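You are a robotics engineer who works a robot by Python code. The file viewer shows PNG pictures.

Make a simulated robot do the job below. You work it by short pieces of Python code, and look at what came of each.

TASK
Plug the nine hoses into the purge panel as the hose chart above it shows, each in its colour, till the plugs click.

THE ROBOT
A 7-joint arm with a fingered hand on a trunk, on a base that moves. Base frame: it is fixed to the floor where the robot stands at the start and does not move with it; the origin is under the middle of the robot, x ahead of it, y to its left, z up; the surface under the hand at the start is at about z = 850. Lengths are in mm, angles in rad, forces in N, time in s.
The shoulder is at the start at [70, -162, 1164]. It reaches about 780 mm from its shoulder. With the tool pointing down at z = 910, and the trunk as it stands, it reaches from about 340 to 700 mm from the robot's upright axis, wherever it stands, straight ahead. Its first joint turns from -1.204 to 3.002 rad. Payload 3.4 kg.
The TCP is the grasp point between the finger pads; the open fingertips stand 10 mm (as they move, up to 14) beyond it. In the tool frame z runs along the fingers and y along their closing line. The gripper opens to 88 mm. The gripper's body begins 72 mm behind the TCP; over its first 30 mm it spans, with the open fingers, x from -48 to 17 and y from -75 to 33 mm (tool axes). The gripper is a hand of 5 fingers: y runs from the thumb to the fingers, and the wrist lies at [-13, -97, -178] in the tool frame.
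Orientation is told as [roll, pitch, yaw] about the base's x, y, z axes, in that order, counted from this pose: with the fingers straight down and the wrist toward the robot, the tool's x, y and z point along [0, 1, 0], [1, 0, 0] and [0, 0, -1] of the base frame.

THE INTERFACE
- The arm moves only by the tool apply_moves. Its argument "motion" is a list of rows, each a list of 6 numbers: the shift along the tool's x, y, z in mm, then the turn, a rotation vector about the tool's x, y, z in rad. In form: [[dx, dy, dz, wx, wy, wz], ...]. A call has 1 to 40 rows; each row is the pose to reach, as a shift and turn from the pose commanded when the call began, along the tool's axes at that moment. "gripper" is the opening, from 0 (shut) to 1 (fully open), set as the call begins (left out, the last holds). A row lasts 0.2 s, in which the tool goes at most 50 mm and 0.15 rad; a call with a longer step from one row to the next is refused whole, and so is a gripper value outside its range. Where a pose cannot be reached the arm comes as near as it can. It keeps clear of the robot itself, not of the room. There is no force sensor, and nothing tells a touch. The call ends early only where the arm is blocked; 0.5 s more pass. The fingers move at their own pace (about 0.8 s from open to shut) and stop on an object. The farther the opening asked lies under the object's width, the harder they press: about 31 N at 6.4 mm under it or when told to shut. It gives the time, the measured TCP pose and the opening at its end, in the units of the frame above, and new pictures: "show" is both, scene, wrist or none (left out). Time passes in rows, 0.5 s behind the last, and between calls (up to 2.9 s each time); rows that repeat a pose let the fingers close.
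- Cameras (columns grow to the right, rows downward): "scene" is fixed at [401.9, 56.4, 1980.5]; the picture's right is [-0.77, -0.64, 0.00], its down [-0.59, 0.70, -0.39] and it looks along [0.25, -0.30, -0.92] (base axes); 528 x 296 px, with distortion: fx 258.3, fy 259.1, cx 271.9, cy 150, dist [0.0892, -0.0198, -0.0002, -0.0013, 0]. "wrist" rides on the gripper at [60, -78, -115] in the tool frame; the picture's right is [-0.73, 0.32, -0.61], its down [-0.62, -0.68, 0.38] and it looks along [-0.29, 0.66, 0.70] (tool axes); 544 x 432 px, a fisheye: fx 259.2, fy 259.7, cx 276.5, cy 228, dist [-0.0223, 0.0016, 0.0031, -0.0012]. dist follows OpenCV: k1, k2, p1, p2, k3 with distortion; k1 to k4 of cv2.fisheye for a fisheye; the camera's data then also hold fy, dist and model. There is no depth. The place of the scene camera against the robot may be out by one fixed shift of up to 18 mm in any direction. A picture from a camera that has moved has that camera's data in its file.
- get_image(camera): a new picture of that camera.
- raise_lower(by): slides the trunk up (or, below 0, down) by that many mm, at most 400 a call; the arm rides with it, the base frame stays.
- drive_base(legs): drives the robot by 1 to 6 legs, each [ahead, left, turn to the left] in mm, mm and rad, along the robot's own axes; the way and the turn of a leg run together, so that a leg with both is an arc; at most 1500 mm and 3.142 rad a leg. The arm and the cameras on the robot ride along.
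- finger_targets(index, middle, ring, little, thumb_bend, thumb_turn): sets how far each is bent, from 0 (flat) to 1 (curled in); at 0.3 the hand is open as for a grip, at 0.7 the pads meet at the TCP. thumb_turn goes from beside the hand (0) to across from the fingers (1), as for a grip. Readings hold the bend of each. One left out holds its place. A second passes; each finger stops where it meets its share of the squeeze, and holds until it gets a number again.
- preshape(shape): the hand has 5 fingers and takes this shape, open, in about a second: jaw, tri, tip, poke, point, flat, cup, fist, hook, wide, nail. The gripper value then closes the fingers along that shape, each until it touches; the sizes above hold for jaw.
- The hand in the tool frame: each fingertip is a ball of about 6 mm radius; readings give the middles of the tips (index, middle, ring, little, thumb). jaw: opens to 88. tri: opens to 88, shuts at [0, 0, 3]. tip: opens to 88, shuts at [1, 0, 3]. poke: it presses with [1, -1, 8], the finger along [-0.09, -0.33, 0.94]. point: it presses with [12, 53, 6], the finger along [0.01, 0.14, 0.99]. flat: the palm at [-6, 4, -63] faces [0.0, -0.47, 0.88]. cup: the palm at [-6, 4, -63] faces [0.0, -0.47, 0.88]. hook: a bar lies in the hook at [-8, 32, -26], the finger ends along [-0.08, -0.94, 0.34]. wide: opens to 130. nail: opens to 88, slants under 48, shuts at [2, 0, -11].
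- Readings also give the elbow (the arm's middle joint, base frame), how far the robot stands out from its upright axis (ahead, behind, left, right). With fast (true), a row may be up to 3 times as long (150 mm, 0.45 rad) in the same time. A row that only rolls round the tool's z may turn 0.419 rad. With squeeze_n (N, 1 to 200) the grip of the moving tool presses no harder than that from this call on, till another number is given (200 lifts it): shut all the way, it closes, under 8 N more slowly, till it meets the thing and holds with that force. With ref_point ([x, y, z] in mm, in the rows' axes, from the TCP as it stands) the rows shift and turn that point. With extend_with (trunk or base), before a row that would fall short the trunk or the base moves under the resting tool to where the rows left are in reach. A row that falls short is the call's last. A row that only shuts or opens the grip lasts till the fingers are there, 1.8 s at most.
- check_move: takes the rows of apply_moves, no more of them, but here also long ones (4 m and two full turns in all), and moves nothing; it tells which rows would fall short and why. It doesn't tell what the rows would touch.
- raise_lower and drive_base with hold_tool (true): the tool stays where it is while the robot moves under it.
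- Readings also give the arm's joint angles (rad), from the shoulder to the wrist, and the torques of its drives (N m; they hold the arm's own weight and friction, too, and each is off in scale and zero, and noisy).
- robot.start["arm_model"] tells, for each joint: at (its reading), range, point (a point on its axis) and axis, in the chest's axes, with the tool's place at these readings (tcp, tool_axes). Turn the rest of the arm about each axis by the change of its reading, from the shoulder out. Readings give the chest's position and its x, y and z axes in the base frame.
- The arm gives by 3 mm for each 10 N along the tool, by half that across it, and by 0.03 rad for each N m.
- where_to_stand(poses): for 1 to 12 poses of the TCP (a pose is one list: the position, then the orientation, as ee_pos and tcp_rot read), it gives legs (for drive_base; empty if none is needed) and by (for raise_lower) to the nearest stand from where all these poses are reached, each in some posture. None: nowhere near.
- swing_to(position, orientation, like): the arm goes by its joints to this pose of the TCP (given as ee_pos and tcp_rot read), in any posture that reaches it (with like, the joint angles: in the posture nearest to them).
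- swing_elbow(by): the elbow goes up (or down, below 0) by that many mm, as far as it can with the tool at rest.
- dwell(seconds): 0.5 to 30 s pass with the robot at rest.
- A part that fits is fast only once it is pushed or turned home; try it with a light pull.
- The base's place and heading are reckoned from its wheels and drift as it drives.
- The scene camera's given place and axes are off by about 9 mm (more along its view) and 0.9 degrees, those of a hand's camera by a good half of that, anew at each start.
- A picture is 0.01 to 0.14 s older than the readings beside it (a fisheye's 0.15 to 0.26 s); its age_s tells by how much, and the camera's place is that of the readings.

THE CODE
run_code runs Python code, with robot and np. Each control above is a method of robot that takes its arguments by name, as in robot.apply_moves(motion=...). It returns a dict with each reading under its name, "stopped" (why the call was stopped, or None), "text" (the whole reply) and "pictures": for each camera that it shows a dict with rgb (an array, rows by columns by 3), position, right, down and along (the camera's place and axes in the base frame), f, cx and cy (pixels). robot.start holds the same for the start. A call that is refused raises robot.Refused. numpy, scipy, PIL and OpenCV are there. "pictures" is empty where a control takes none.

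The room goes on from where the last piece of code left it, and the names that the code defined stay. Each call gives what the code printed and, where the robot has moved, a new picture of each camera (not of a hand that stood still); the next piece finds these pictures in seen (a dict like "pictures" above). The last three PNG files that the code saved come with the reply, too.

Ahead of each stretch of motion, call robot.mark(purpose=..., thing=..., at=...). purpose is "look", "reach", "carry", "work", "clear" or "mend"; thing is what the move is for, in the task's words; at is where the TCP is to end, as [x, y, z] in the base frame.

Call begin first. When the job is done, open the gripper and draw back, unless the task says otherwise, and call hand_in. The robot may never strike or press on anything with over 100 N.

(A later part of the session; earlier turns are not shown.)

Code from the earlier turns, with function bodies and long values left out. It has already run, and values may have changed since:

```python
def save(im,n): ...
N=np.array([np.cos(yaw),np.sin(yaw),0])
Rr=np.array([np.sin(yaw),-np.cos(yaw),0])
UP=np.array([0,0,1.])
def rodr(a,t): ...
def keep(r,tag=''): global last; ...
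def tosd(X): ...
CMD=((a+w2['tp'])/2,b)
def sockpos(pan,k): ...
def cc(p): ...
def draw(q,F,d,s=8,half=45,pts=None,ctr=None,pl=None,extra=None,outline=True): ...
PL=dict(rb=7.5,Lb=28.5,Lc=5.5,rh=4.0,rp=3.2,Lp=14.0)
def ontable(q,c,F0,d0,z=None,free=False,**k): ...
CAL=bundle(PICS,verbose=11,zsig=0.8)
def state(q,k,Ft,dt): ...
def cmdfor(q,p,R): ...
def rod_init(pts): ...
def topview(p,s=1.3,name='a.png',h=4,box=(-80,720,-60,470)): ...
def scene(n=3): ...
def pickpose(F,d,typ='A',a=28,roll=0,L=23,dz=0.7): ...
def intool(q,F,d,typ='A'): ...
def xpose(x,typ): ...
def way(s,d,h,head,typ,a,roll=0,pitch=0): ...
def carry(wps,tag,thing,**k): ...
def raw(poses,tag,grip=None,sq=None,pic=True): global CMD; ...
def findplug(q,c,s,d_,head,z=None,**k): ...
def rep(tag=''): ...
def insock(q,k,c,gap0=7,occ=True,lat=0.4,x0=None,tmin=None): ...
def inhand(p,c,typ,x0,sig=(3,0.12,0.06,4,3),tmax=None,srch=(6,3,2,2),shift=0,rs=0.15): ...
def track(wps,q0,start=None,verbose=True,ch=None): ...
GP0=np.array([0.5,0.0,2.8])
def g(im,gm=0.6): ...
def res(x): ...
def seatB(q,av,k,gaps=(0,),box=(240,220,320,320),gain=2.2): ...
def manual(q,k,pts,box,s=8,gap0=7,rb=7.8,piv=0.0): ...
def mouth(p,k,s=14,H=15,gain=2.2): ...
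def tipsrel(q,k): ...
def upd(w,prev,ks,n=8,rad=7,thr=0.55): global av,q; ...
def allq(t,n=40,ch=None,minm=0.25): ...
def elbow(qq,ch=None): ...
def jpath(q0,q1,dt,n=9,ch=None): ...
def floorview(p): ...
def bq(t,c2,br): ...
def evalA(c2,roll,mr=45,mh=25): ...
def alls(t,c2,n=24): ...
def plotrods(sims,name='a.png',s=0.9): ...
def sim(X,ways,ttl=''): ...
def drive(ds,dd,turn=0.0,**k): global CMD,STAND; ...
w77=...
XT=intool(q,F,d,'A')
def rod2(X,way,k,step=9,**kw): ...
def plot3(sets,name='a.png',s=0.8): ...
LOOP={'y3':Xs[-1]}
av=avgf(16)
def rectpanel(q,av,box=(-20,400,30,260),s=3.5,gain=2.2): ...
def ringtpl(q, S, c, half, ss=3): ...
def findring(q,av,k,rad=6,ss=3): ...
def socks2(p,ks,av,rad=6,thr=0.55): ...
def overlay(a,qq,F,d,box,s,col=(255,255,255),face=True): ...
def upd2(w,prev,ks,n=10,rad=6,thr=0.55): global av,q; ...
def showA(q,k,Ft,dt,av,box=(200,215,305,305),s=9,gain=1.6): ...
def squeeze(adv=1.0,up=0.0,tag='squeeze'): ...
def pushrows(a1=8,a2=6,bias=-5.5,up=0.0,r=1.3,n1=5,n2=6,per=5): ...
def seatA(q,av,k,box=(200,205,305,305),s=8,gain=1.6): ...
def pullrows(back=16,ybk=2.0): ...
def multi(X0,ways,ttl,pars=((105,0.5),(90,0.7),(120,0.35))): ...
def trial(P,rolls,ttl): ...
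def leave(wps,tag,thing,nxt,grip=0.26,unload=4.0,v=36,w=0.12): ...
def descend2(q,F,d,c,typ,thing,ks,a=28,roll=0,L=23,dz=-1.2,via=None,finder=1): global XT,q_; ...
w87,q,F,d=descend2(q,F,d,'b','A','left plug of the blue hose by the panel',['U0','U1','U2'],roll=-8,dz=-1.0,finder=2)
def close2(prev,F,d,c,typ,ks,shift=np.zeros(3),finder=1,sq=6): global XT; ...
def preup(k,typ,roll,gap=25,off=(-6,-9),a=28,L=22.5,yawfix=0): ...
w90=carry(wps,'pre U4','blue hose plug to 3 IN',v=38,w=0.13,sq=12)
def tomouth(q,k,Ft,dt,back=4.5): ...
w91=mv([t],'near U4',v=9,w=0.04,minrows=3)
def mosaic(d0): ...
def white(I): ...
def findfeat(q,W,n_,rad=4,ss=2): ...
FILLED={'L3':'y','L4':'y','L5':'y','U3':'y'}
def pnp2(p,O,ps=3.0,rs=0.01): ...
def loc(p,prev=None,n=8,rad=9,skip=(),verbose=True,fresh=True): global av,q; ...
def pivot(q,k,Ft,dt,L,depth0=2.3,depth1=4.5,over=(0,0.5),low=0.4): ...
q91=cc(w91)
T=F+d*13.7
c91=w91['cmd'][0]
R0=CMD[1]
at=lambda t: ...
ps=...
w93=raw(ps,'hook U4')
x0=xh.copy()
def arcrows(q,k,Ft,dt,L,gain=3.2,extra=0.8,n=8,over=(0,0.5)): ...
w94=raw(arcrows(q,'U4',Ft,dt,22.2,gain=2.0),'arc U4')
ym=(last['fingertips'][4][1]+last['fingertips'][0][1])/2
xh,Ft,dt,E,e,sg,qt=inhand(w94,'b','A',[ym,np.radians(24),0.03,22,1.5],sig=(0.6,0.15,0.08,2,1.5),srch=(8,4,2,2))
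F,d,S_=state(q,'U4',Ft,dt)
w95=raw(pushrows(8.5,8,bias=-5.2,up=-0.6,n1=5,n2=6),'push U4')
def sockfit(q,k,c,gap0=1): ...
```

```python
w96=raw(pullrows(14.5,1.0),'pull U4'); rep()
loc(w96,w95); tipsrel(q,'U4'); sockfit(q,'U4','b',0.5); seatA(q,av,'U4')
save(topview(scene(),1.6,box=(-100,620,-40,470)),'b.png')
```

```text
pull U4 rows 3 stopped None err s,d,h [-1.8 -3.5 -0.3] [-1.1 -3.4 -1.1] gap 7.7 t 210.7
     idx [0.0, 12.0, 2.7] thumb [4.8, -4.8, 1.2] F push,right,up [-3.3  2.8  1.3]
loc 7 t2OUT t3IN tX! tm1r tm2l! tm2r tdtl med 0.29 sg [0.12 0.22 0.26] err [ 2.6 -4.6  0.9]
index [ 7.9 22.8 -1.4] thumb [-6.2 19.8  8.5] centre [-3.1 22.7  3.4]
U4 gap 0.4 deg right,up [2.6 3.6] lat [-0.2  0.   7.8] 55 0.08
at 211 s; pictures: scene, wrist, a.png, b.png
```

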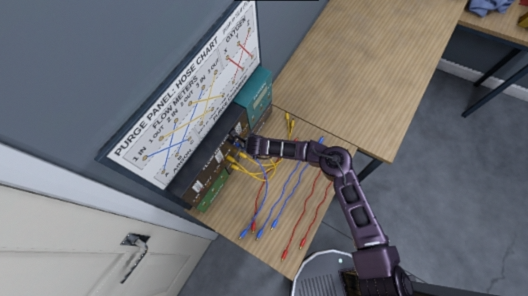

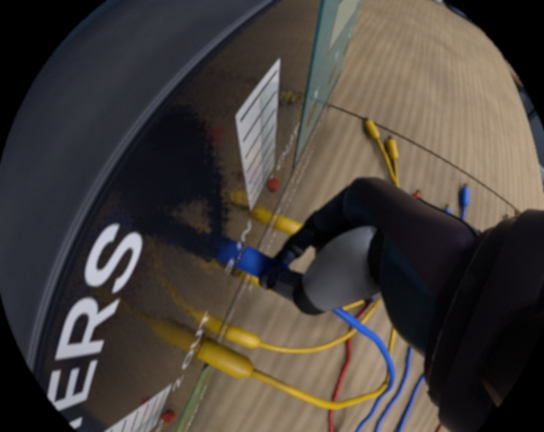

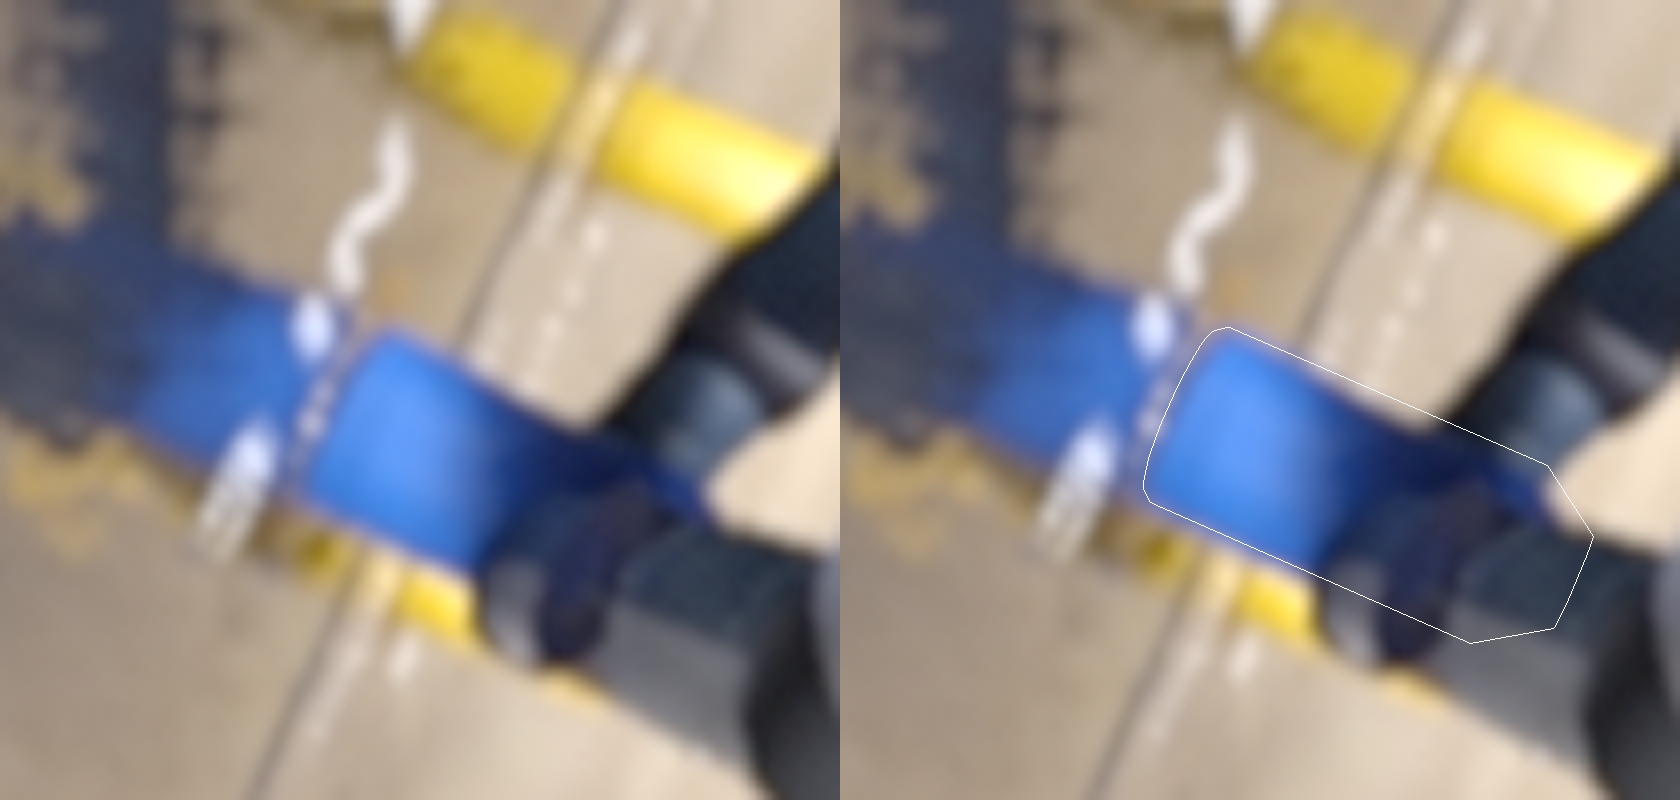

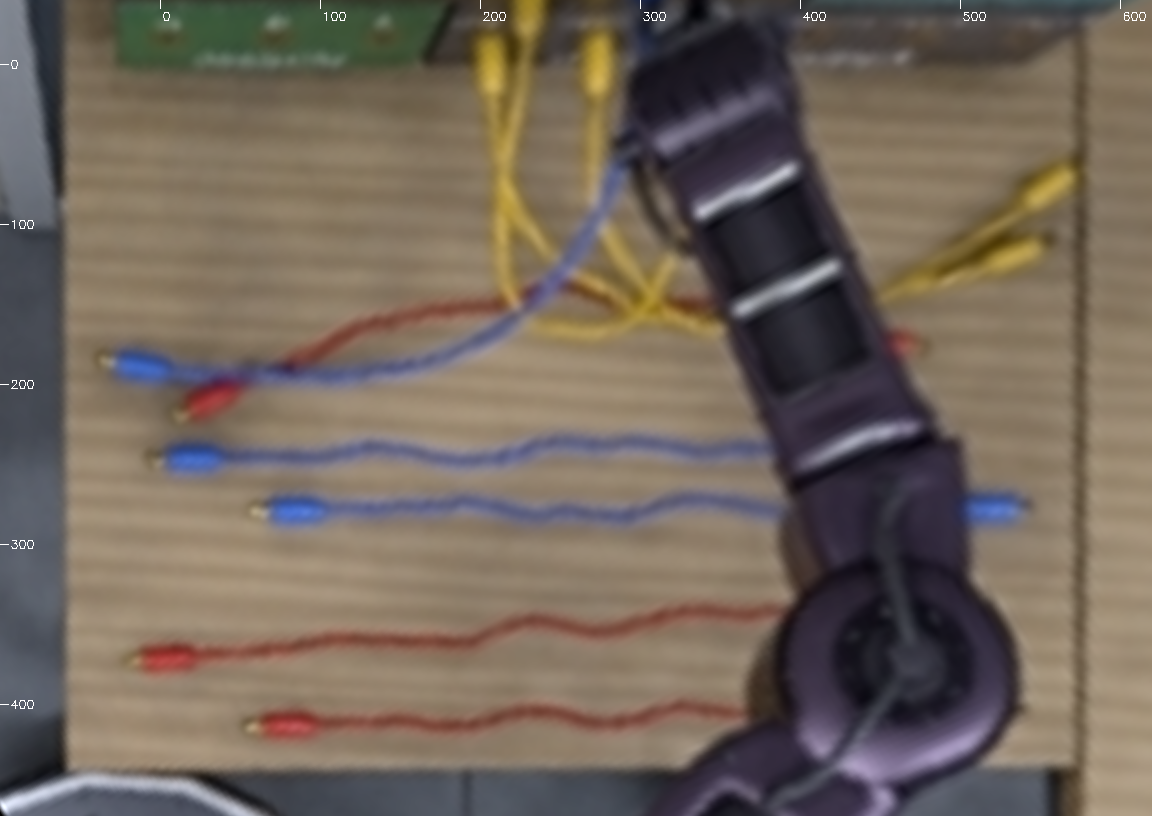

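```python
FILLED['U4']='b'
def openup(thing,nxt,unload=4.0,grip=0.28):
    robot.mark(purpose='clear',thing=thing,at=[float(a) for a in nxt]); s=(CMD[0]+N*unload,CMD[1]); raw([s,s],'open',grip=grip,pic=False)
c0,R0=CMD
RET=[(c0+UP*26-N*14+Rr*8,rodr(N,0.08)@R0),way(205,115,228,25,'A',28,33),way(70,175,150,62,'A',28,12),way(-5,189,46,80,'A',28,0)]
track(RET,last['joint angles'])
openup('blue plug in 3 IN',RET[0][0])
w97=carry(RET,'pre b1R','free plug of the blue 3 IN hose',purpose='reach',v=38,w=0.13)
loc(w97,w77,n=6); print(last['fingertips'][0],last['fingertips'][4])
F,d,E=findplug(q,'b',-28,185,80,srch=(8,4,2,2)); save(draw(q,F,d,s=5,half=70,pts=E[:,:2]),'a.png')
```

```text
end [-0.42  0.87  0.12  1.92 -2.81  0.82 -1.66] margin 0.02 max step 0.16 J6 0.82 1.4 err 0.1
open rows 2 stopped None err s,d,h [-0.  -1.1 -0.3] None gap 25.9 t 211.8
pre b1R rows 15 stopped None err [ 0.2  1.3 -1.1] [-1.5  1.  -0.9] [0.    0.    0.003] gap 26.3 q [-0.412, 0.983, 0.012, 1.908, -2.859, 0.78, -1.494] t 216.1
loc 19 t1IN t1OUT t2IN t2OUT tA tB tC tRI tHI tARG tm0r tm1l tm1r U0 U1 U2 L0 L1 L2 med 0.18 sg [0.45 0.49 0.72] err [-2.8  1.4 -1.3]
[0.3, 18.7, 2.9] [0.1, -18.9, 3.1]
plug face [-30.6 187.1   7.4] head 80.4 rb 7.6 55 0.03 [0.13 0.13 0.01]
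at 216 s; pictures: scene, wrist, a.png
```

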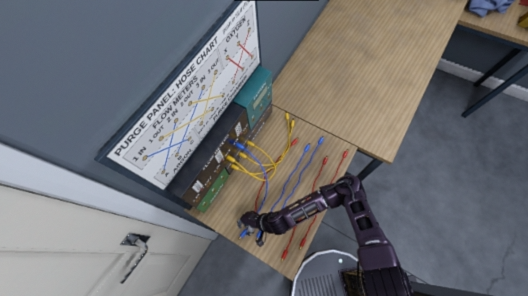

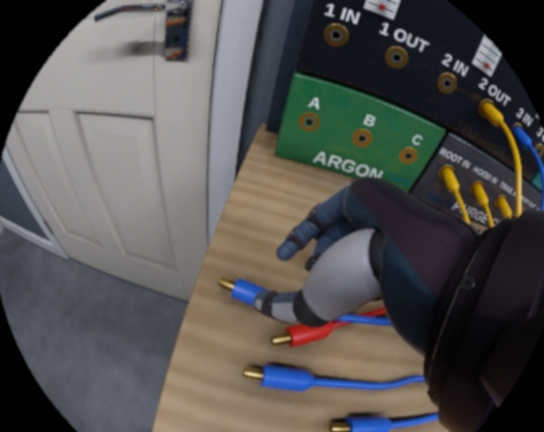

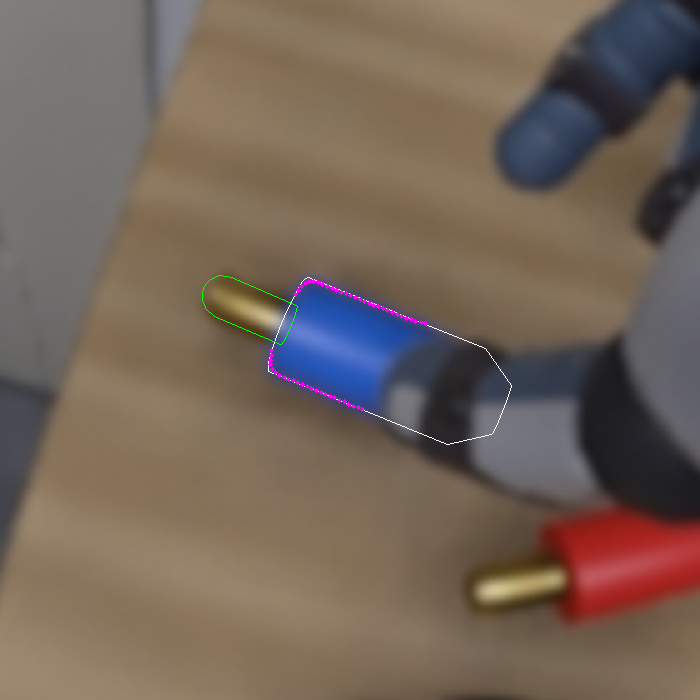

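```python
def descend3(q,prev,F,d,c,typ,thing,a=28,roll=0,L=23,dz=-1.0,via=None):
    global XT
    p,R=pickpose(F,d,typ,a,roll,L,dz); t=cmdfor(q,p,R); wps=[(t[0]+UP*13,t[1]),t] if via is None else via+[t]
    w=carry(wps,'down',thing,purpose='reach',v=16,w=0.1)
    if w is None: return None,q,F,d
    q2=loc(w,prev,n=6,rad=6)
    F2,d2,pl,E,e,sg=ontable(q2,c,F,d,z=F[2]); print('plug',tosd(F2).round(1),round(np.degrees(np.arctan2(d2@-Rr,d2@N)),1),round(pl['rb'],2),len(E),round(e,2),'pinch',tosd(q2['tp']+q2['tR']@GP0).round(1),last['fingertips'][0],last['fingertips'][4]); XT=intool(q2,F2,d2,typ)
    save(draw(q2,F2,d2,s=5,half=60,pts=E[:,:2]),'a.png'); return w,q2,F2,d2
w98,q,F,d=descend3(q,w97,F,d,'b','A','free plug of the blue 3 IN hose',a=27,roll=3,dz=-0.8)
```

```text
down rows 4 stopped None err [0.5 0.5 1.1] [-0.9 -1.6  1.2] [ 0.002 -0.006 -0.002] gap 26.2 q [-0.34, 0.953, -0.082, 1.784, -2.827, 0.716, -1.536] t 217.3
loc 14 tA tB tC tRI tHI tTI tARG tON tGE U1 U2 L0 L1 L2 med 0.16 sg [0.33 0.69 0.9 ] err [-1.4 -0.6 -0.2]
plug [-30.7 186.6   7.4] 80.5 7.67 121 0.05 pinch [ -6.5 189.    7.6] [1.1, 18.9, 3.4] [0.1, -18.9, 3.1]
in tool y -1.6 tilt 27.2 yaw -0.5 len 24.3 drop 0.3
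at 217 s; pictures: scene, wrist, a.png
```

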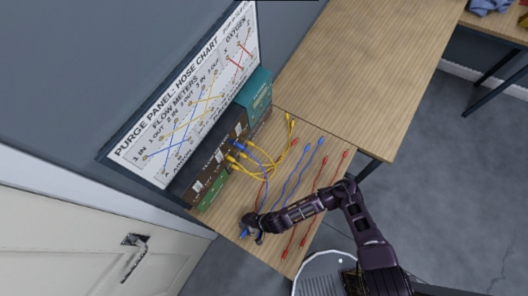

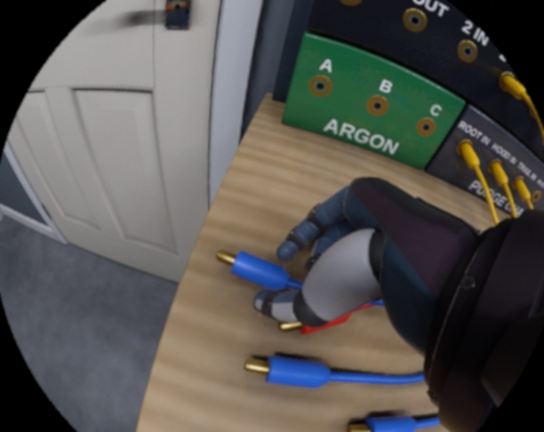

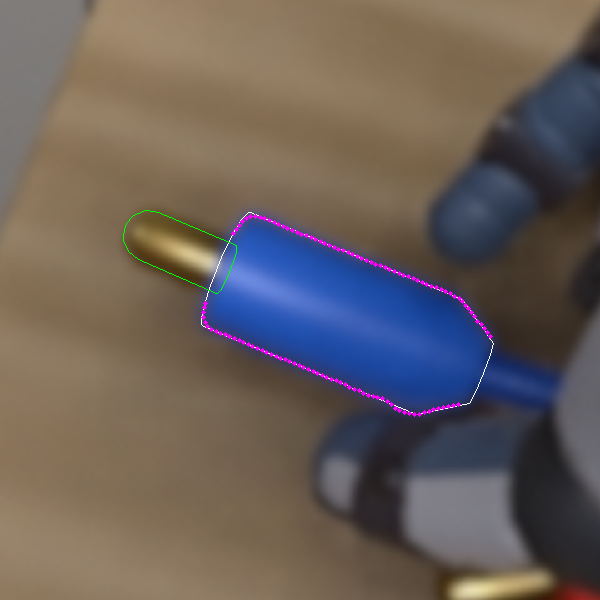

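```python
def close3(prev,F,d,c,typ,shift=np.zeros(3),sq=6):
    global XT,xh
    t=(CMD[0]+shift,CMD[1]); w=raw([t,t],'close',grip=0,sq=sq)
    q2=loc(w,prev,n=6,rad=5); ft=last['fingertips']; ym=(ft[0][1]+ft[4][1])/2
    print('pinch',tosd(q2['tp']+q2['tR']@GP0).round(1),ft[0],ft[4]); x0=intool(q2,F,d,typ); x0[0]=ym
    xh,Ft,dt,E,e,sg,qt=inhand(w,c,typ,x0,sig=(0.6,0.03,0.06,1.5,1.0),srch=(5,3,2,2)); XT=xh[:5].copy()
    qt['rgb']=g(w['rgb'],0.7); save(draw(qt,Ft,dt,s=6,half=50,pts=E[:,:2]),'a.png'); return w
w99=close3(w98,F,d,'b','A')
X=rod_init([(-30,187),(100,195),(190,175),(240,125),(258,34),(258,0)]); X[-16:,2]=np.minimum(163,np.linspace(10,190,16))
W=[(-6,189,8,80),(0,190,40,76),(40,160,70,45),(62,95,65,10),(64,48,58,0),(64,23,58,0)]
Xs,M=rod2(X,W,'U4',ell=120,mu=0.4,mp=60); print(M[::3].round().T)
n=len(Xs); plot3([(LOOP['y3'],(230,190,0))]+[(Xs[i],(int(220-220*i/n),)*2+(255,)) for i in list(range(5,n,5))+[n-1]],'b.png'); LOOP['b1']=Xs[-1]
```

```text
close rows 2 stopped None err s,d,h [-0.2 -1.   0.9] [1.5 0.8 1. ] gap 11.6 t 219.1
loc 14 tA tB tC tRI tHI tTI tARG tON tGE U1 U2 L0 L1 L2 med 0.16 sg [0.33 0.67 0.89] err [-0.6 -0.6 -0.6]
pinch [ -5.7 189.    7.3] [1.3, 11.8, 2.9] [-0.1, -10.8, 1.8]
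in tool y -1.8 tilt 27.1 yaw -0.5 len 25.1 drop -0.0
inhand y 0.7 tilt 28.6 yaw -3.5 len 24.8 drop -0.9 rb 7.60 73 0.03 [0.4 1.7 1.1 0.2 0.7]
[[-1. -1. -1. -1. -1. -1. -2. -3. -3. -3. -3. -2.]
 [-1. -1. -1. -2. -3. -3. -3. -3. -3. -3. -3. -3.]]
at 219 s; pictures: scene, wrist, a.png, b.png
```

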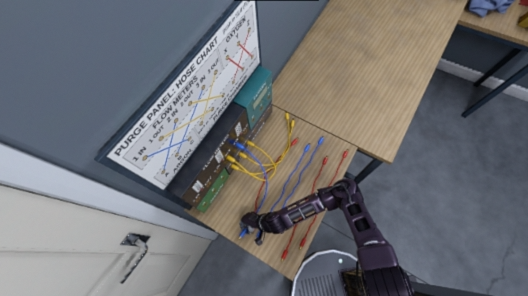

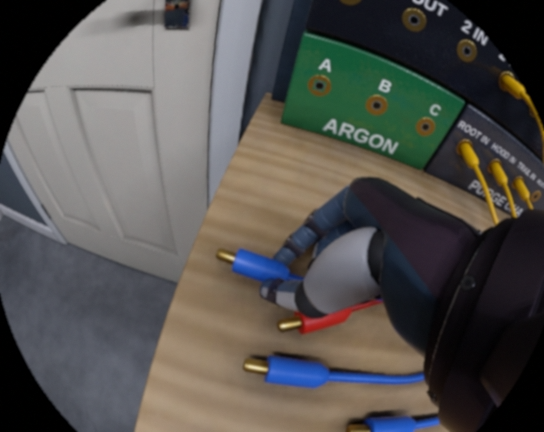

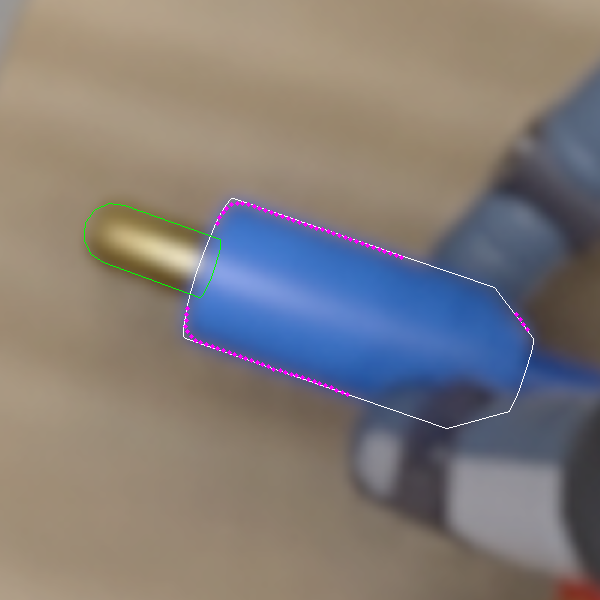

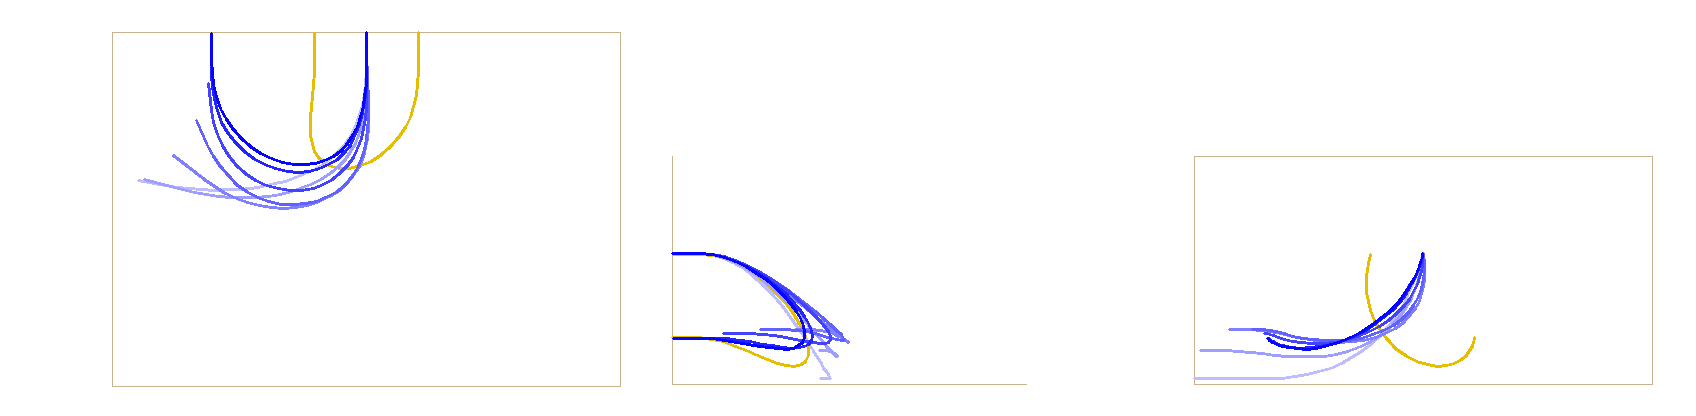

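```python
wps=[way(-2,190,38,77,'A',28,6),way(38,160,72,48,'A',28,20),way(62,98,68,12,'A',28,25),preup('L1','A',21,gap=24,off=(-3,-1.5),L=24.8)]
Q=track(wps,last['joint angles'])
w100=carry(wps,'pre L1','blue 3 IN hose plug to B',v=32,w=0.12,sq=12)
def lookA(w,prev,k,c,x0,sig=(0.6,0.15,0.08,1.5,1.0),box=(185,210,305,305),srch=(8,4,2,2),rad=9):
    global xh,Ft,dt,F,d,S_
    loc(w,prev,rad=rad); ft=last['fingertips']; print(ft[0],ft[4]); x0=np.array(x0[:5],float); x0[0]=(ft[0][1]+ft[4][1])/2
    xh,Ft,dt,E,e,sg,qt=inhand(w,c,'A',x0,sig=sig,srch=srch); F,d,S_=state(q,k,Ft,dt); showA(q,k,Ft,dt,av,box=box,s=7)
if w100 is not None:
    FREE=last; lookA(w100,w90,'L1','b',[0,np.radians(24),0,24.8,-0.3])
```

```text
end [ 0.49  1.05 -0.64  1.27 -2.51  1.32 -0.46] margin 0.09 max step 0.18 J6 0.81 1.32 err 0.0
pre L1 rows 15 stopped None err [-0.8  0.1  0.5] [-0.5 -1.2 -0.5] [-0.001  0.001 -0.001] gap 10.2 q [0.414, 0.997, -0.471, 1.288, -2.588, 1.377, -0.524] t 223.0
loc 11 tA tB tC tRI tHI tTI tON U1 U2 L0 L1 med 0.17 sg [0.09 0.1  0.1 ] err [ 1.4 -2.3  0.2]
[0.0, 11.8, 4.0] [-0.1, -10.4, 2.8]
inhand y 1.0 tilt 28.3 yaw -1.5 len 25.1 drop 0.3 rb 7.63 72 0.05 [0.4 2.7 1.7 0.2 0.6]
L1 tip (right,out,up) [-1.4  7.3 -1.4] face [-1.1 21.3 -1.5] dir deg right,up [-1.1  0.3]
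at 223 s; pictures: scene, wrist, a.png
```

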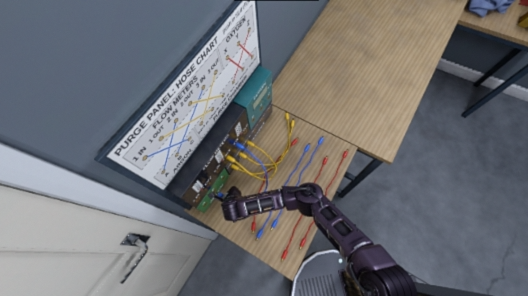

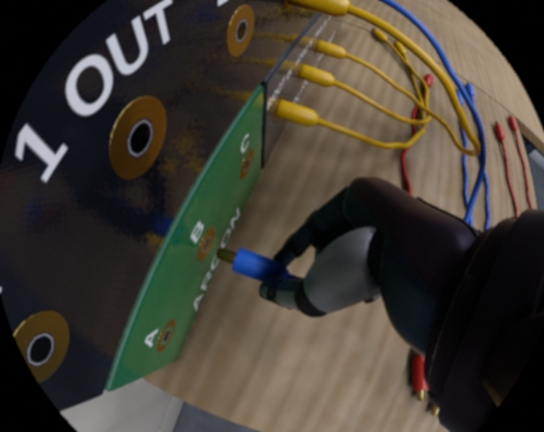

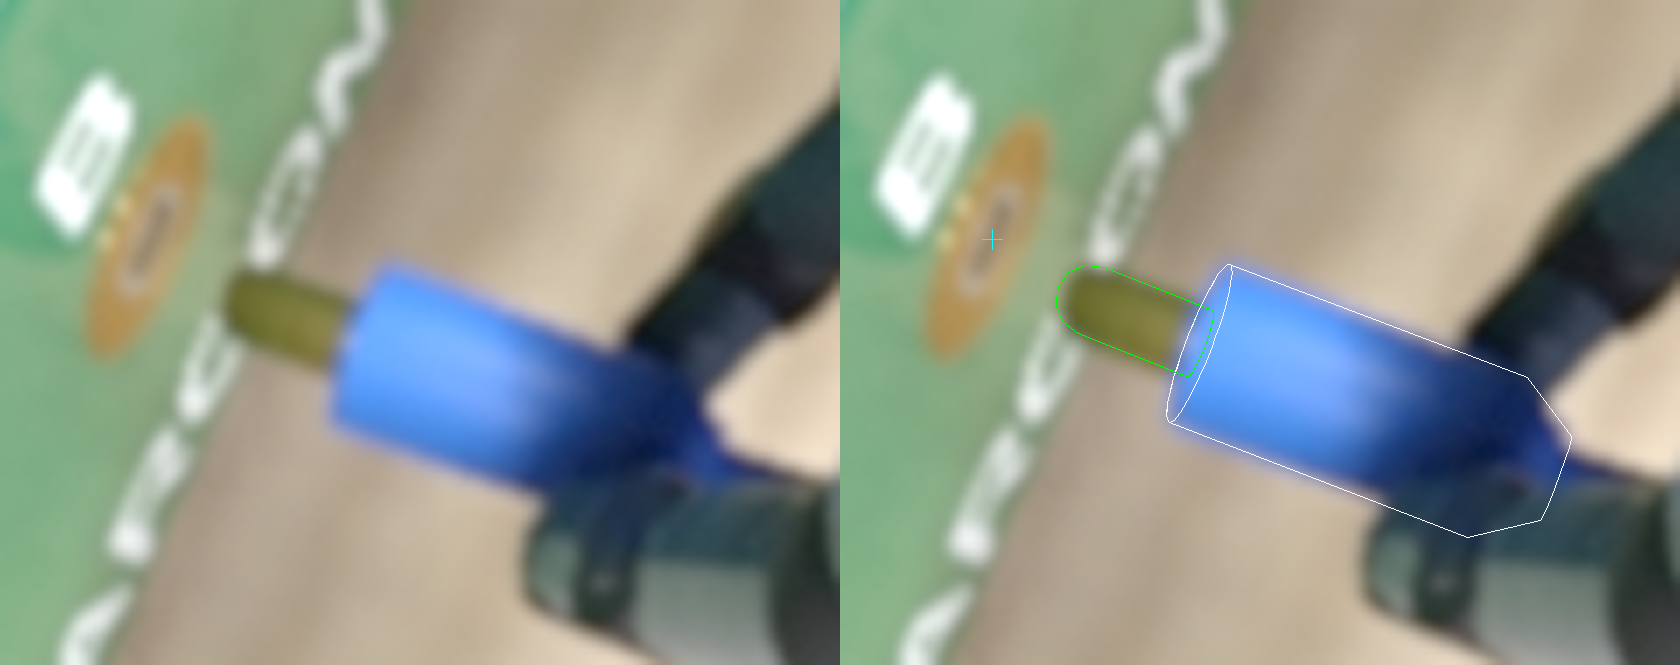

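```python
def enterrows(q,k,Ft,dt,depth=5.0,du=0.0,r=0.7):
    S_=sockpos(CAL['pan'],k); d=q['tR']@dt; T=q['tp']+q['tR']@(Ft+dt*13.7); e=S_-T+UP*du; ax=e@N; lat=e-N*ax; c0,R0=CMD[0].copy(),CMD[1].copy(); out=[]
    n0=max(1,int(np.ceil((ax-2)/6)))
    for i in range(1,n0+1): out.append((c0+lat*min(1,i/max(n0-0.5,0.5))+N*max(ax-2,0)*i/n0,R0))
    for i,(u,a) in enumerate(((0.4,0),(0.75,2.1),(0.95,4.2),(1.0,None))):
        wv=0 if a is None else r*(Rr*np.cos(a)+UP*np.sin(a)); out.append((c0+lat+N*(max(ax-2,0)+(min(ax,2)+depth)*u)+wv,R0))
    return out
robot.mark(purpose='work',thing='plug blue hose into B',at=[float(v) for v in CMD[0]+N*22])
w101=raw(enterrows(q,'L1',Ft,dt,5.3,du=-0.4),'enter L1'); rep()
lookA(w101,w100,'L1','b',xh,sig=(0.6,0.06,0.06,1.5,0.8),box=(195,210,305,305),srch=(4,2,2),rad=6); tipsrel(q,'L1')
```

```text
enter L1 rows 5 stopped None err s,d,h [ 1.6  0.9 -0.6] [ 1.2  2.1 -1.4] gap 10.3 t 224.5
     idx [0.9, 11.0, 3.2] thumb [0.1, -8.8, 1.6] F push,right,up [ 4.5  1.8 -0.5]
loc 7 tA tB tC tRI U1 U2 L1 med 0.1 sg [0.1  0.11 0.11] err [ 2.3 -1.4 -0.5]
[0.9, 11.0, 3.2] [0.1, -8.8, 1.6]
inhand y 0.5 tilt 28.2 yaw -0.9 len 24.3 drop 0.9 rb 7.77 73 0.09 [0.4 2.1 1.3 0.2 0.6]
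L1 tip (right,out,up) [ 0.6 -3.9 -1.6] face [ 0.7 10.1 -1.6] dir deg right,up [-0.5  0.3]
index [11.  34.  -4.8] thumb [-7.1 35.3  3.3] centre [ 0.8 34.4 -0.7]
at 225 s; pictures: scene, wrist, a.png
```

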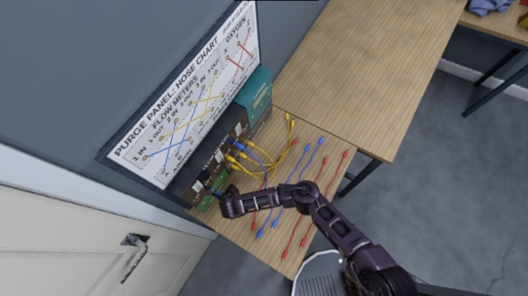

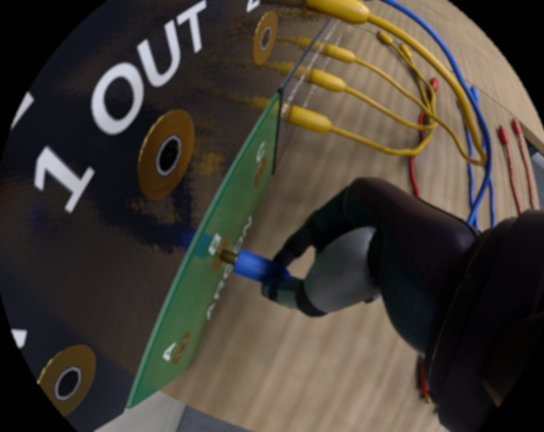

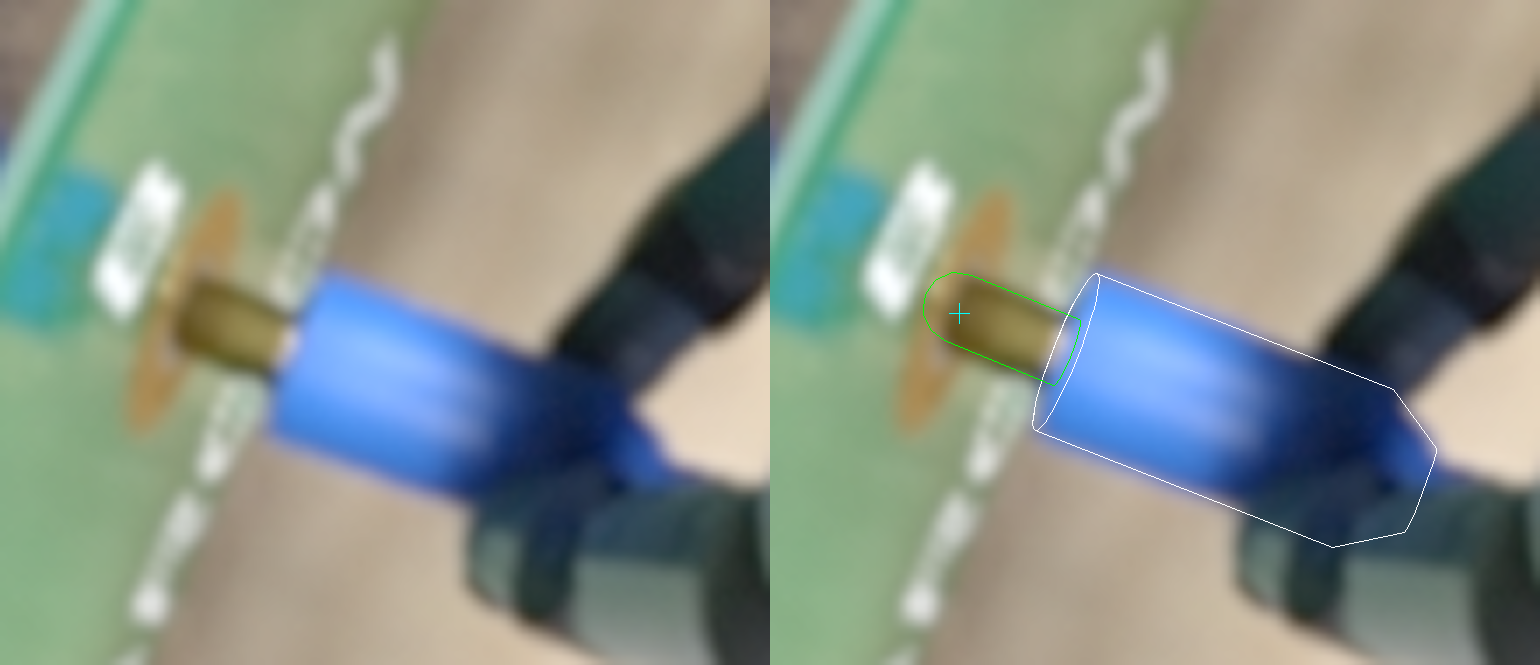

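```python
squeeze(0.8,0.8)
w102=raw(pushrows(8.5,8.5,bias=-4.8,up=0.0,n1=5,n2=6),'push L1'); rep()
loc(w102,w101); tipsrel(q,'L1'); sockfit(q,'L1','b',1); seatA(q,av,'L1')
```

```text
squeeze rows 4 stopped None err s,d,h [ 0.1 -0.7  2. ] None gap 7.4 t 225.9
     idx [-0.7, 12.2, 3.4] thumb [0.4, -6.2, 1.0] F push,right,up [10.4  3.   3.2]
push L1 rows 11 stopped None err s,d,h [2.3 7.7 1.6] [2.9 7.  0.7] gap 9.3 t 228.3
     idx [-0.5, 14.1, 3.2] thumb [-5.0, -3.8, -0.1] F push,right,up [25.2  6.1  2.6]
loc 5 tA tB tC U1 U2 med 0.1 sg [0.12 0.14 0.18] err [4.3 5.3 1.3]
index [11.2 24.2 -2.2] thumb [-5.2 29.5  5. ] centre [-1.6 23.3  3.6]
L1 gap 5.5 deg right,up [-3.6  2.8] lat [0.4 0.1 7.7] 65 0.1
at 228 s; pictures: scene, wrist, a.png
```

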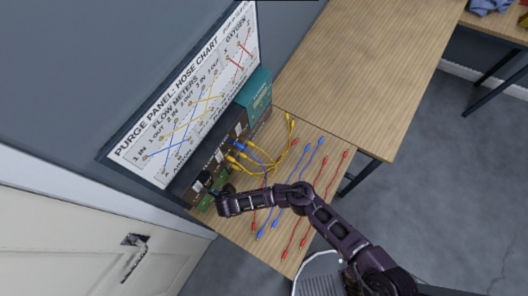

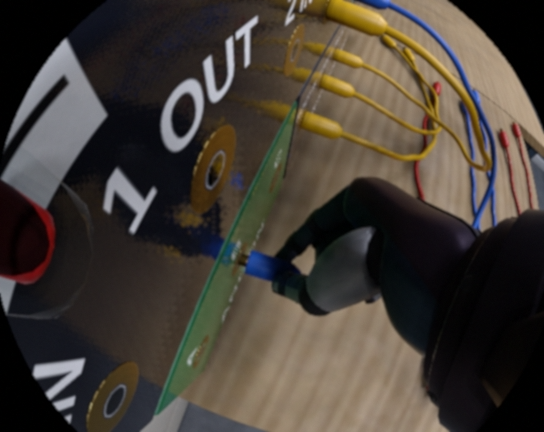

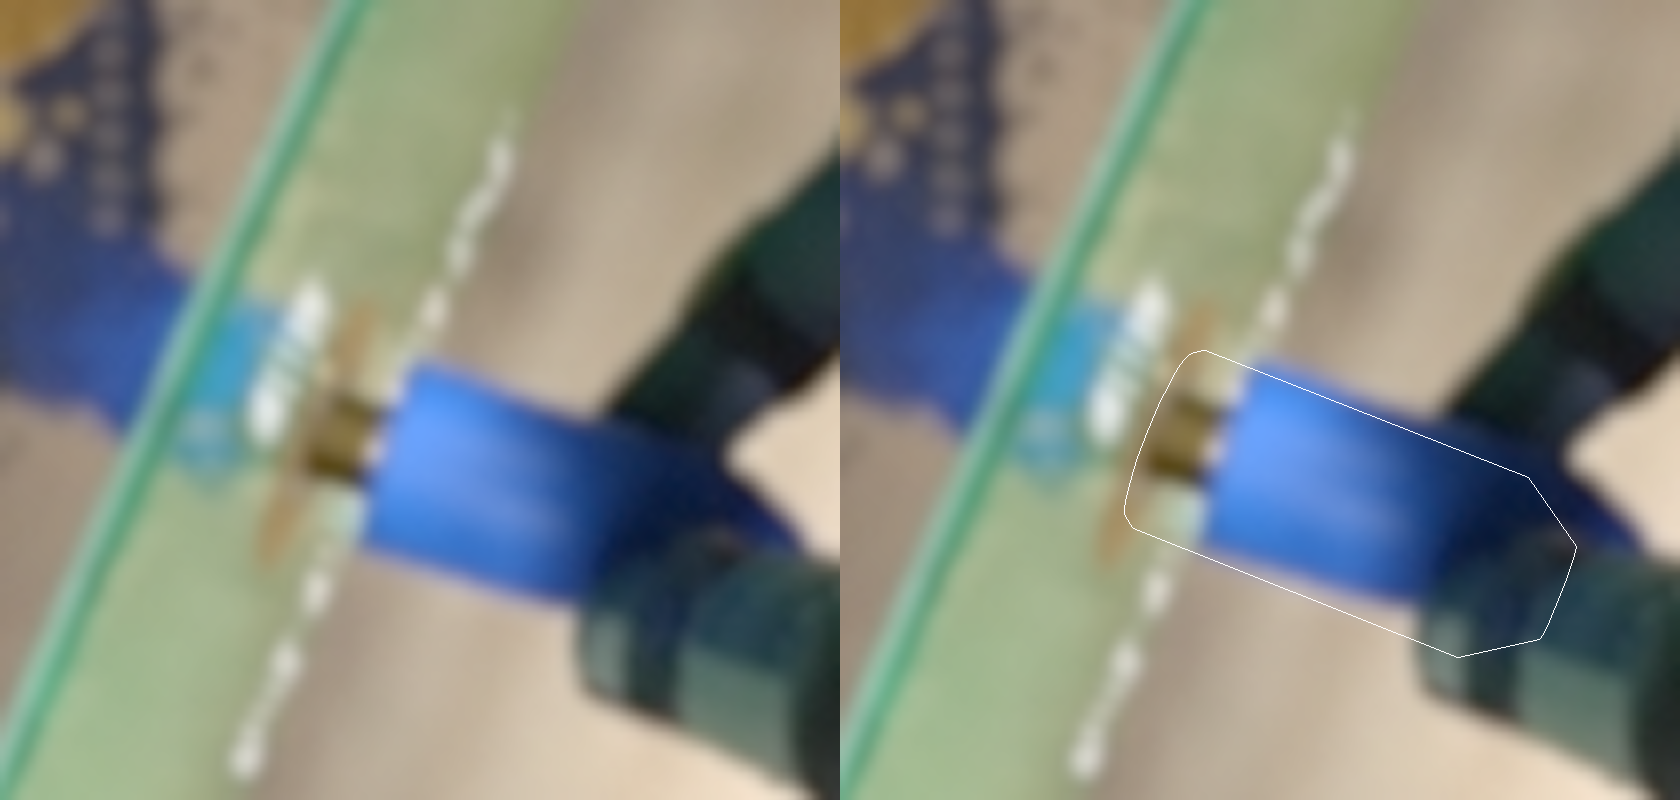

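```python
print('cam',tosd(q['position']).round(1))
c0,R=CMD; yv=R[:,1]-N*(R[:,1]@N); yv/=np.linalg.norm(yv); uv=np.cross(yv,N); uv=uv if uv[2]>0 else -uv
ps=[]
for i,(a,b,w_) in enumerate(((-2,-1.8,0),(-3,-3.5,1),(-3,-4.8,0),(-2,-4.2,-1.2),(-1,-3.2,0),(0,-4.2,1),(1,-4.8,0),(1,-4.0,-0.5))):
    ps.append((c0+N*a+yv*b+uv*(w_-0.8*min(1,i/2)),R))
w103=raw(ps,'push2 L1'); rep()
loc(w103,w102); print('cam',tosd(q['position']).round(1)); tipsrel(q,'L1'); sockfit(q,'L1','b',1); seatA(q,av,'L1')
```

```text
cam [ 35.5  23.5 220.4]
push2 L1 rows 8 stopped None err s,d,h [2.7 6.3 2.5] [6.2 7.2 1.1] gap 10.7 t 230.0
     idx [-0.2, 16.0, 3.2] thumb [-6.0, -1.0, 0.2] F push,right,up [26.3 10.   2.8]
loc 4 tA tB tC tm0r med 0.08 sg [0.14 0.16 0.24] err [6.2 4.4 1.8]
cam [ 33.1  21.7 221.1]
index [10.7 22.1 -2. ] thumb [-5.3 28.4  4. ] centre [-4.  21.4  4.3]
L1 gap 5.1 deg right,up [-4.2  2.7] lat [0.3 0.1 7.7] 63 0.06
at 230 s; pictures: scene, wrist, a.png
```

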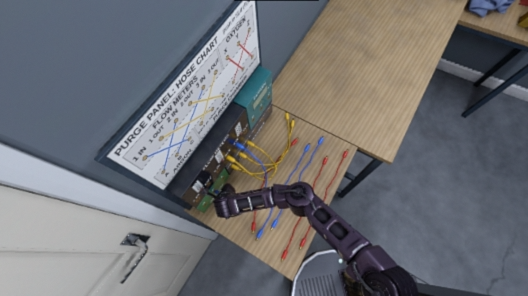

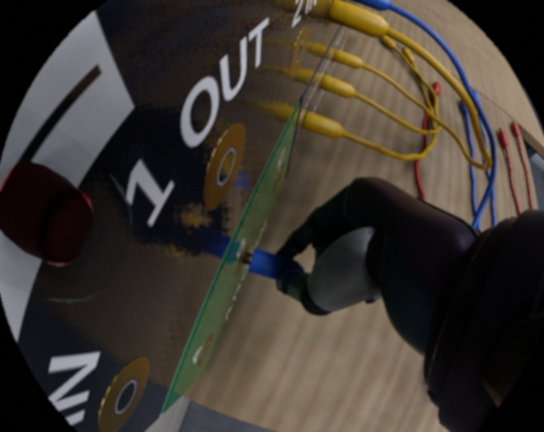

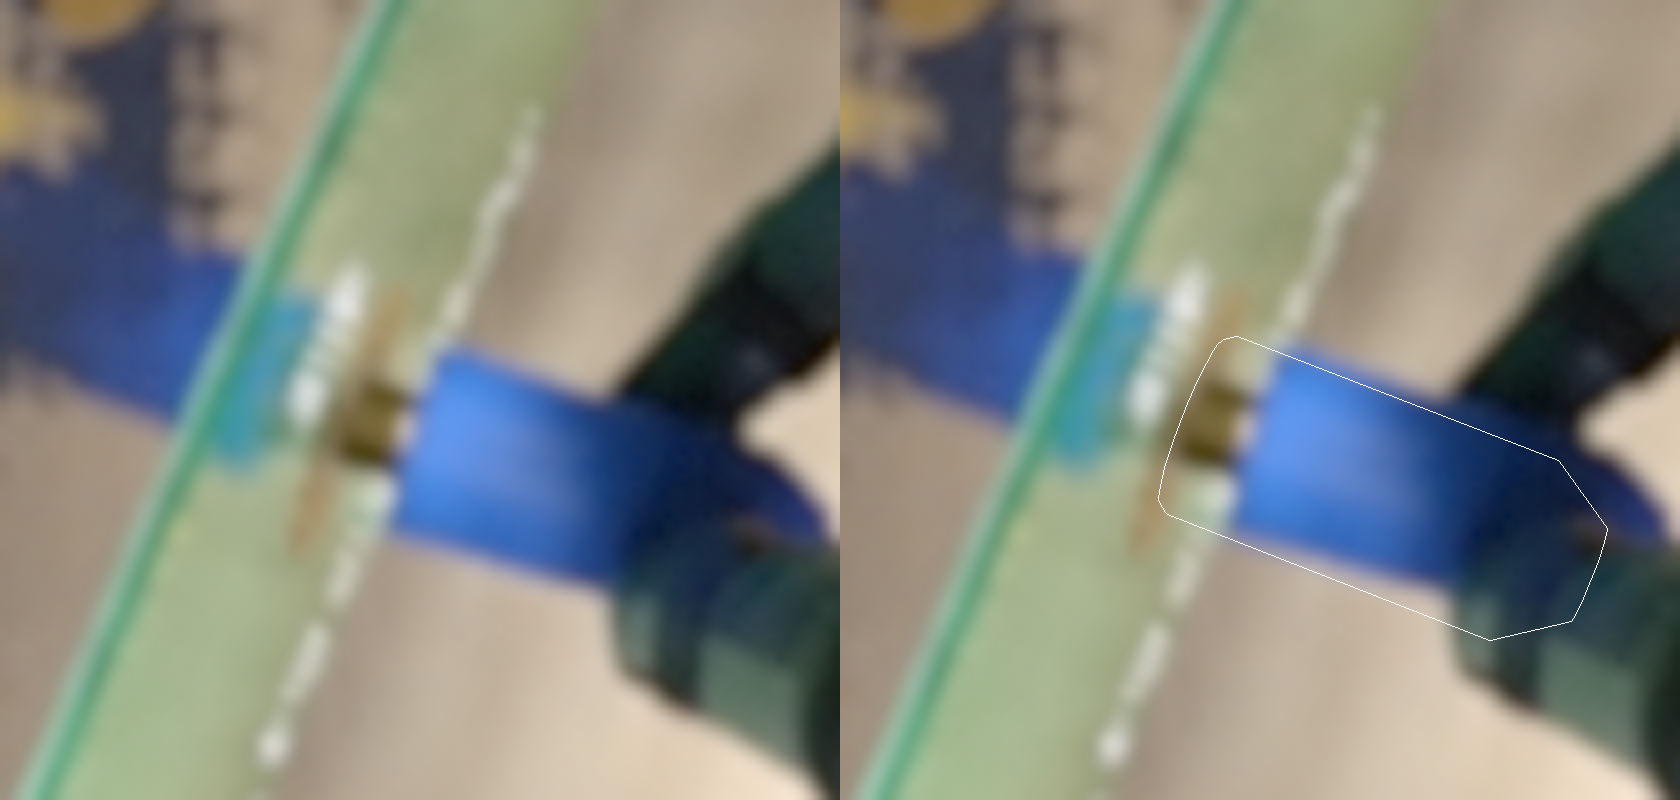

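```python
import inspect, types, time
print(PL, GP0, FILLED)
q=loc(w103); rep(); tipsrel(q,'L1')
x=sockfit(q,'L1','b',5); seatA(q,av,'L1')
save(g(av.astype(np.uint8),0.7),'b.png')
```

```text
{'rb': 7.7, 'Lb': 28.5, 'Lc': 5.5, 'rh': 4.0, 'rp': 3.2, 'Lp': 14.0} [0.5 0.  2.8] {'L3': 'y', 'L4': 'y', 'L5': 'y', 'U3': 'y', 'U4': 'b'}
loc 4 tA tB tC tm0r med 0.08 sg [0.14 0.16 0.24] err [6.2 4.4 1.8]
     idx [-0.2, 16.0, 3.2] thumb [-6.0, -1.0, 0.2] F push,right,up [26.3 10.   2.8]
index [10.7 22.1 -2. ] thumb [-5.3 28.4  4. ] centre [-4.  21.4  4.3]
L1 gap 5.1 deg right,up [-4.2  2.6] lat [0.3 0.1 7.7] 63 0.06
at 230 s; pictures: a.png, b.png
```

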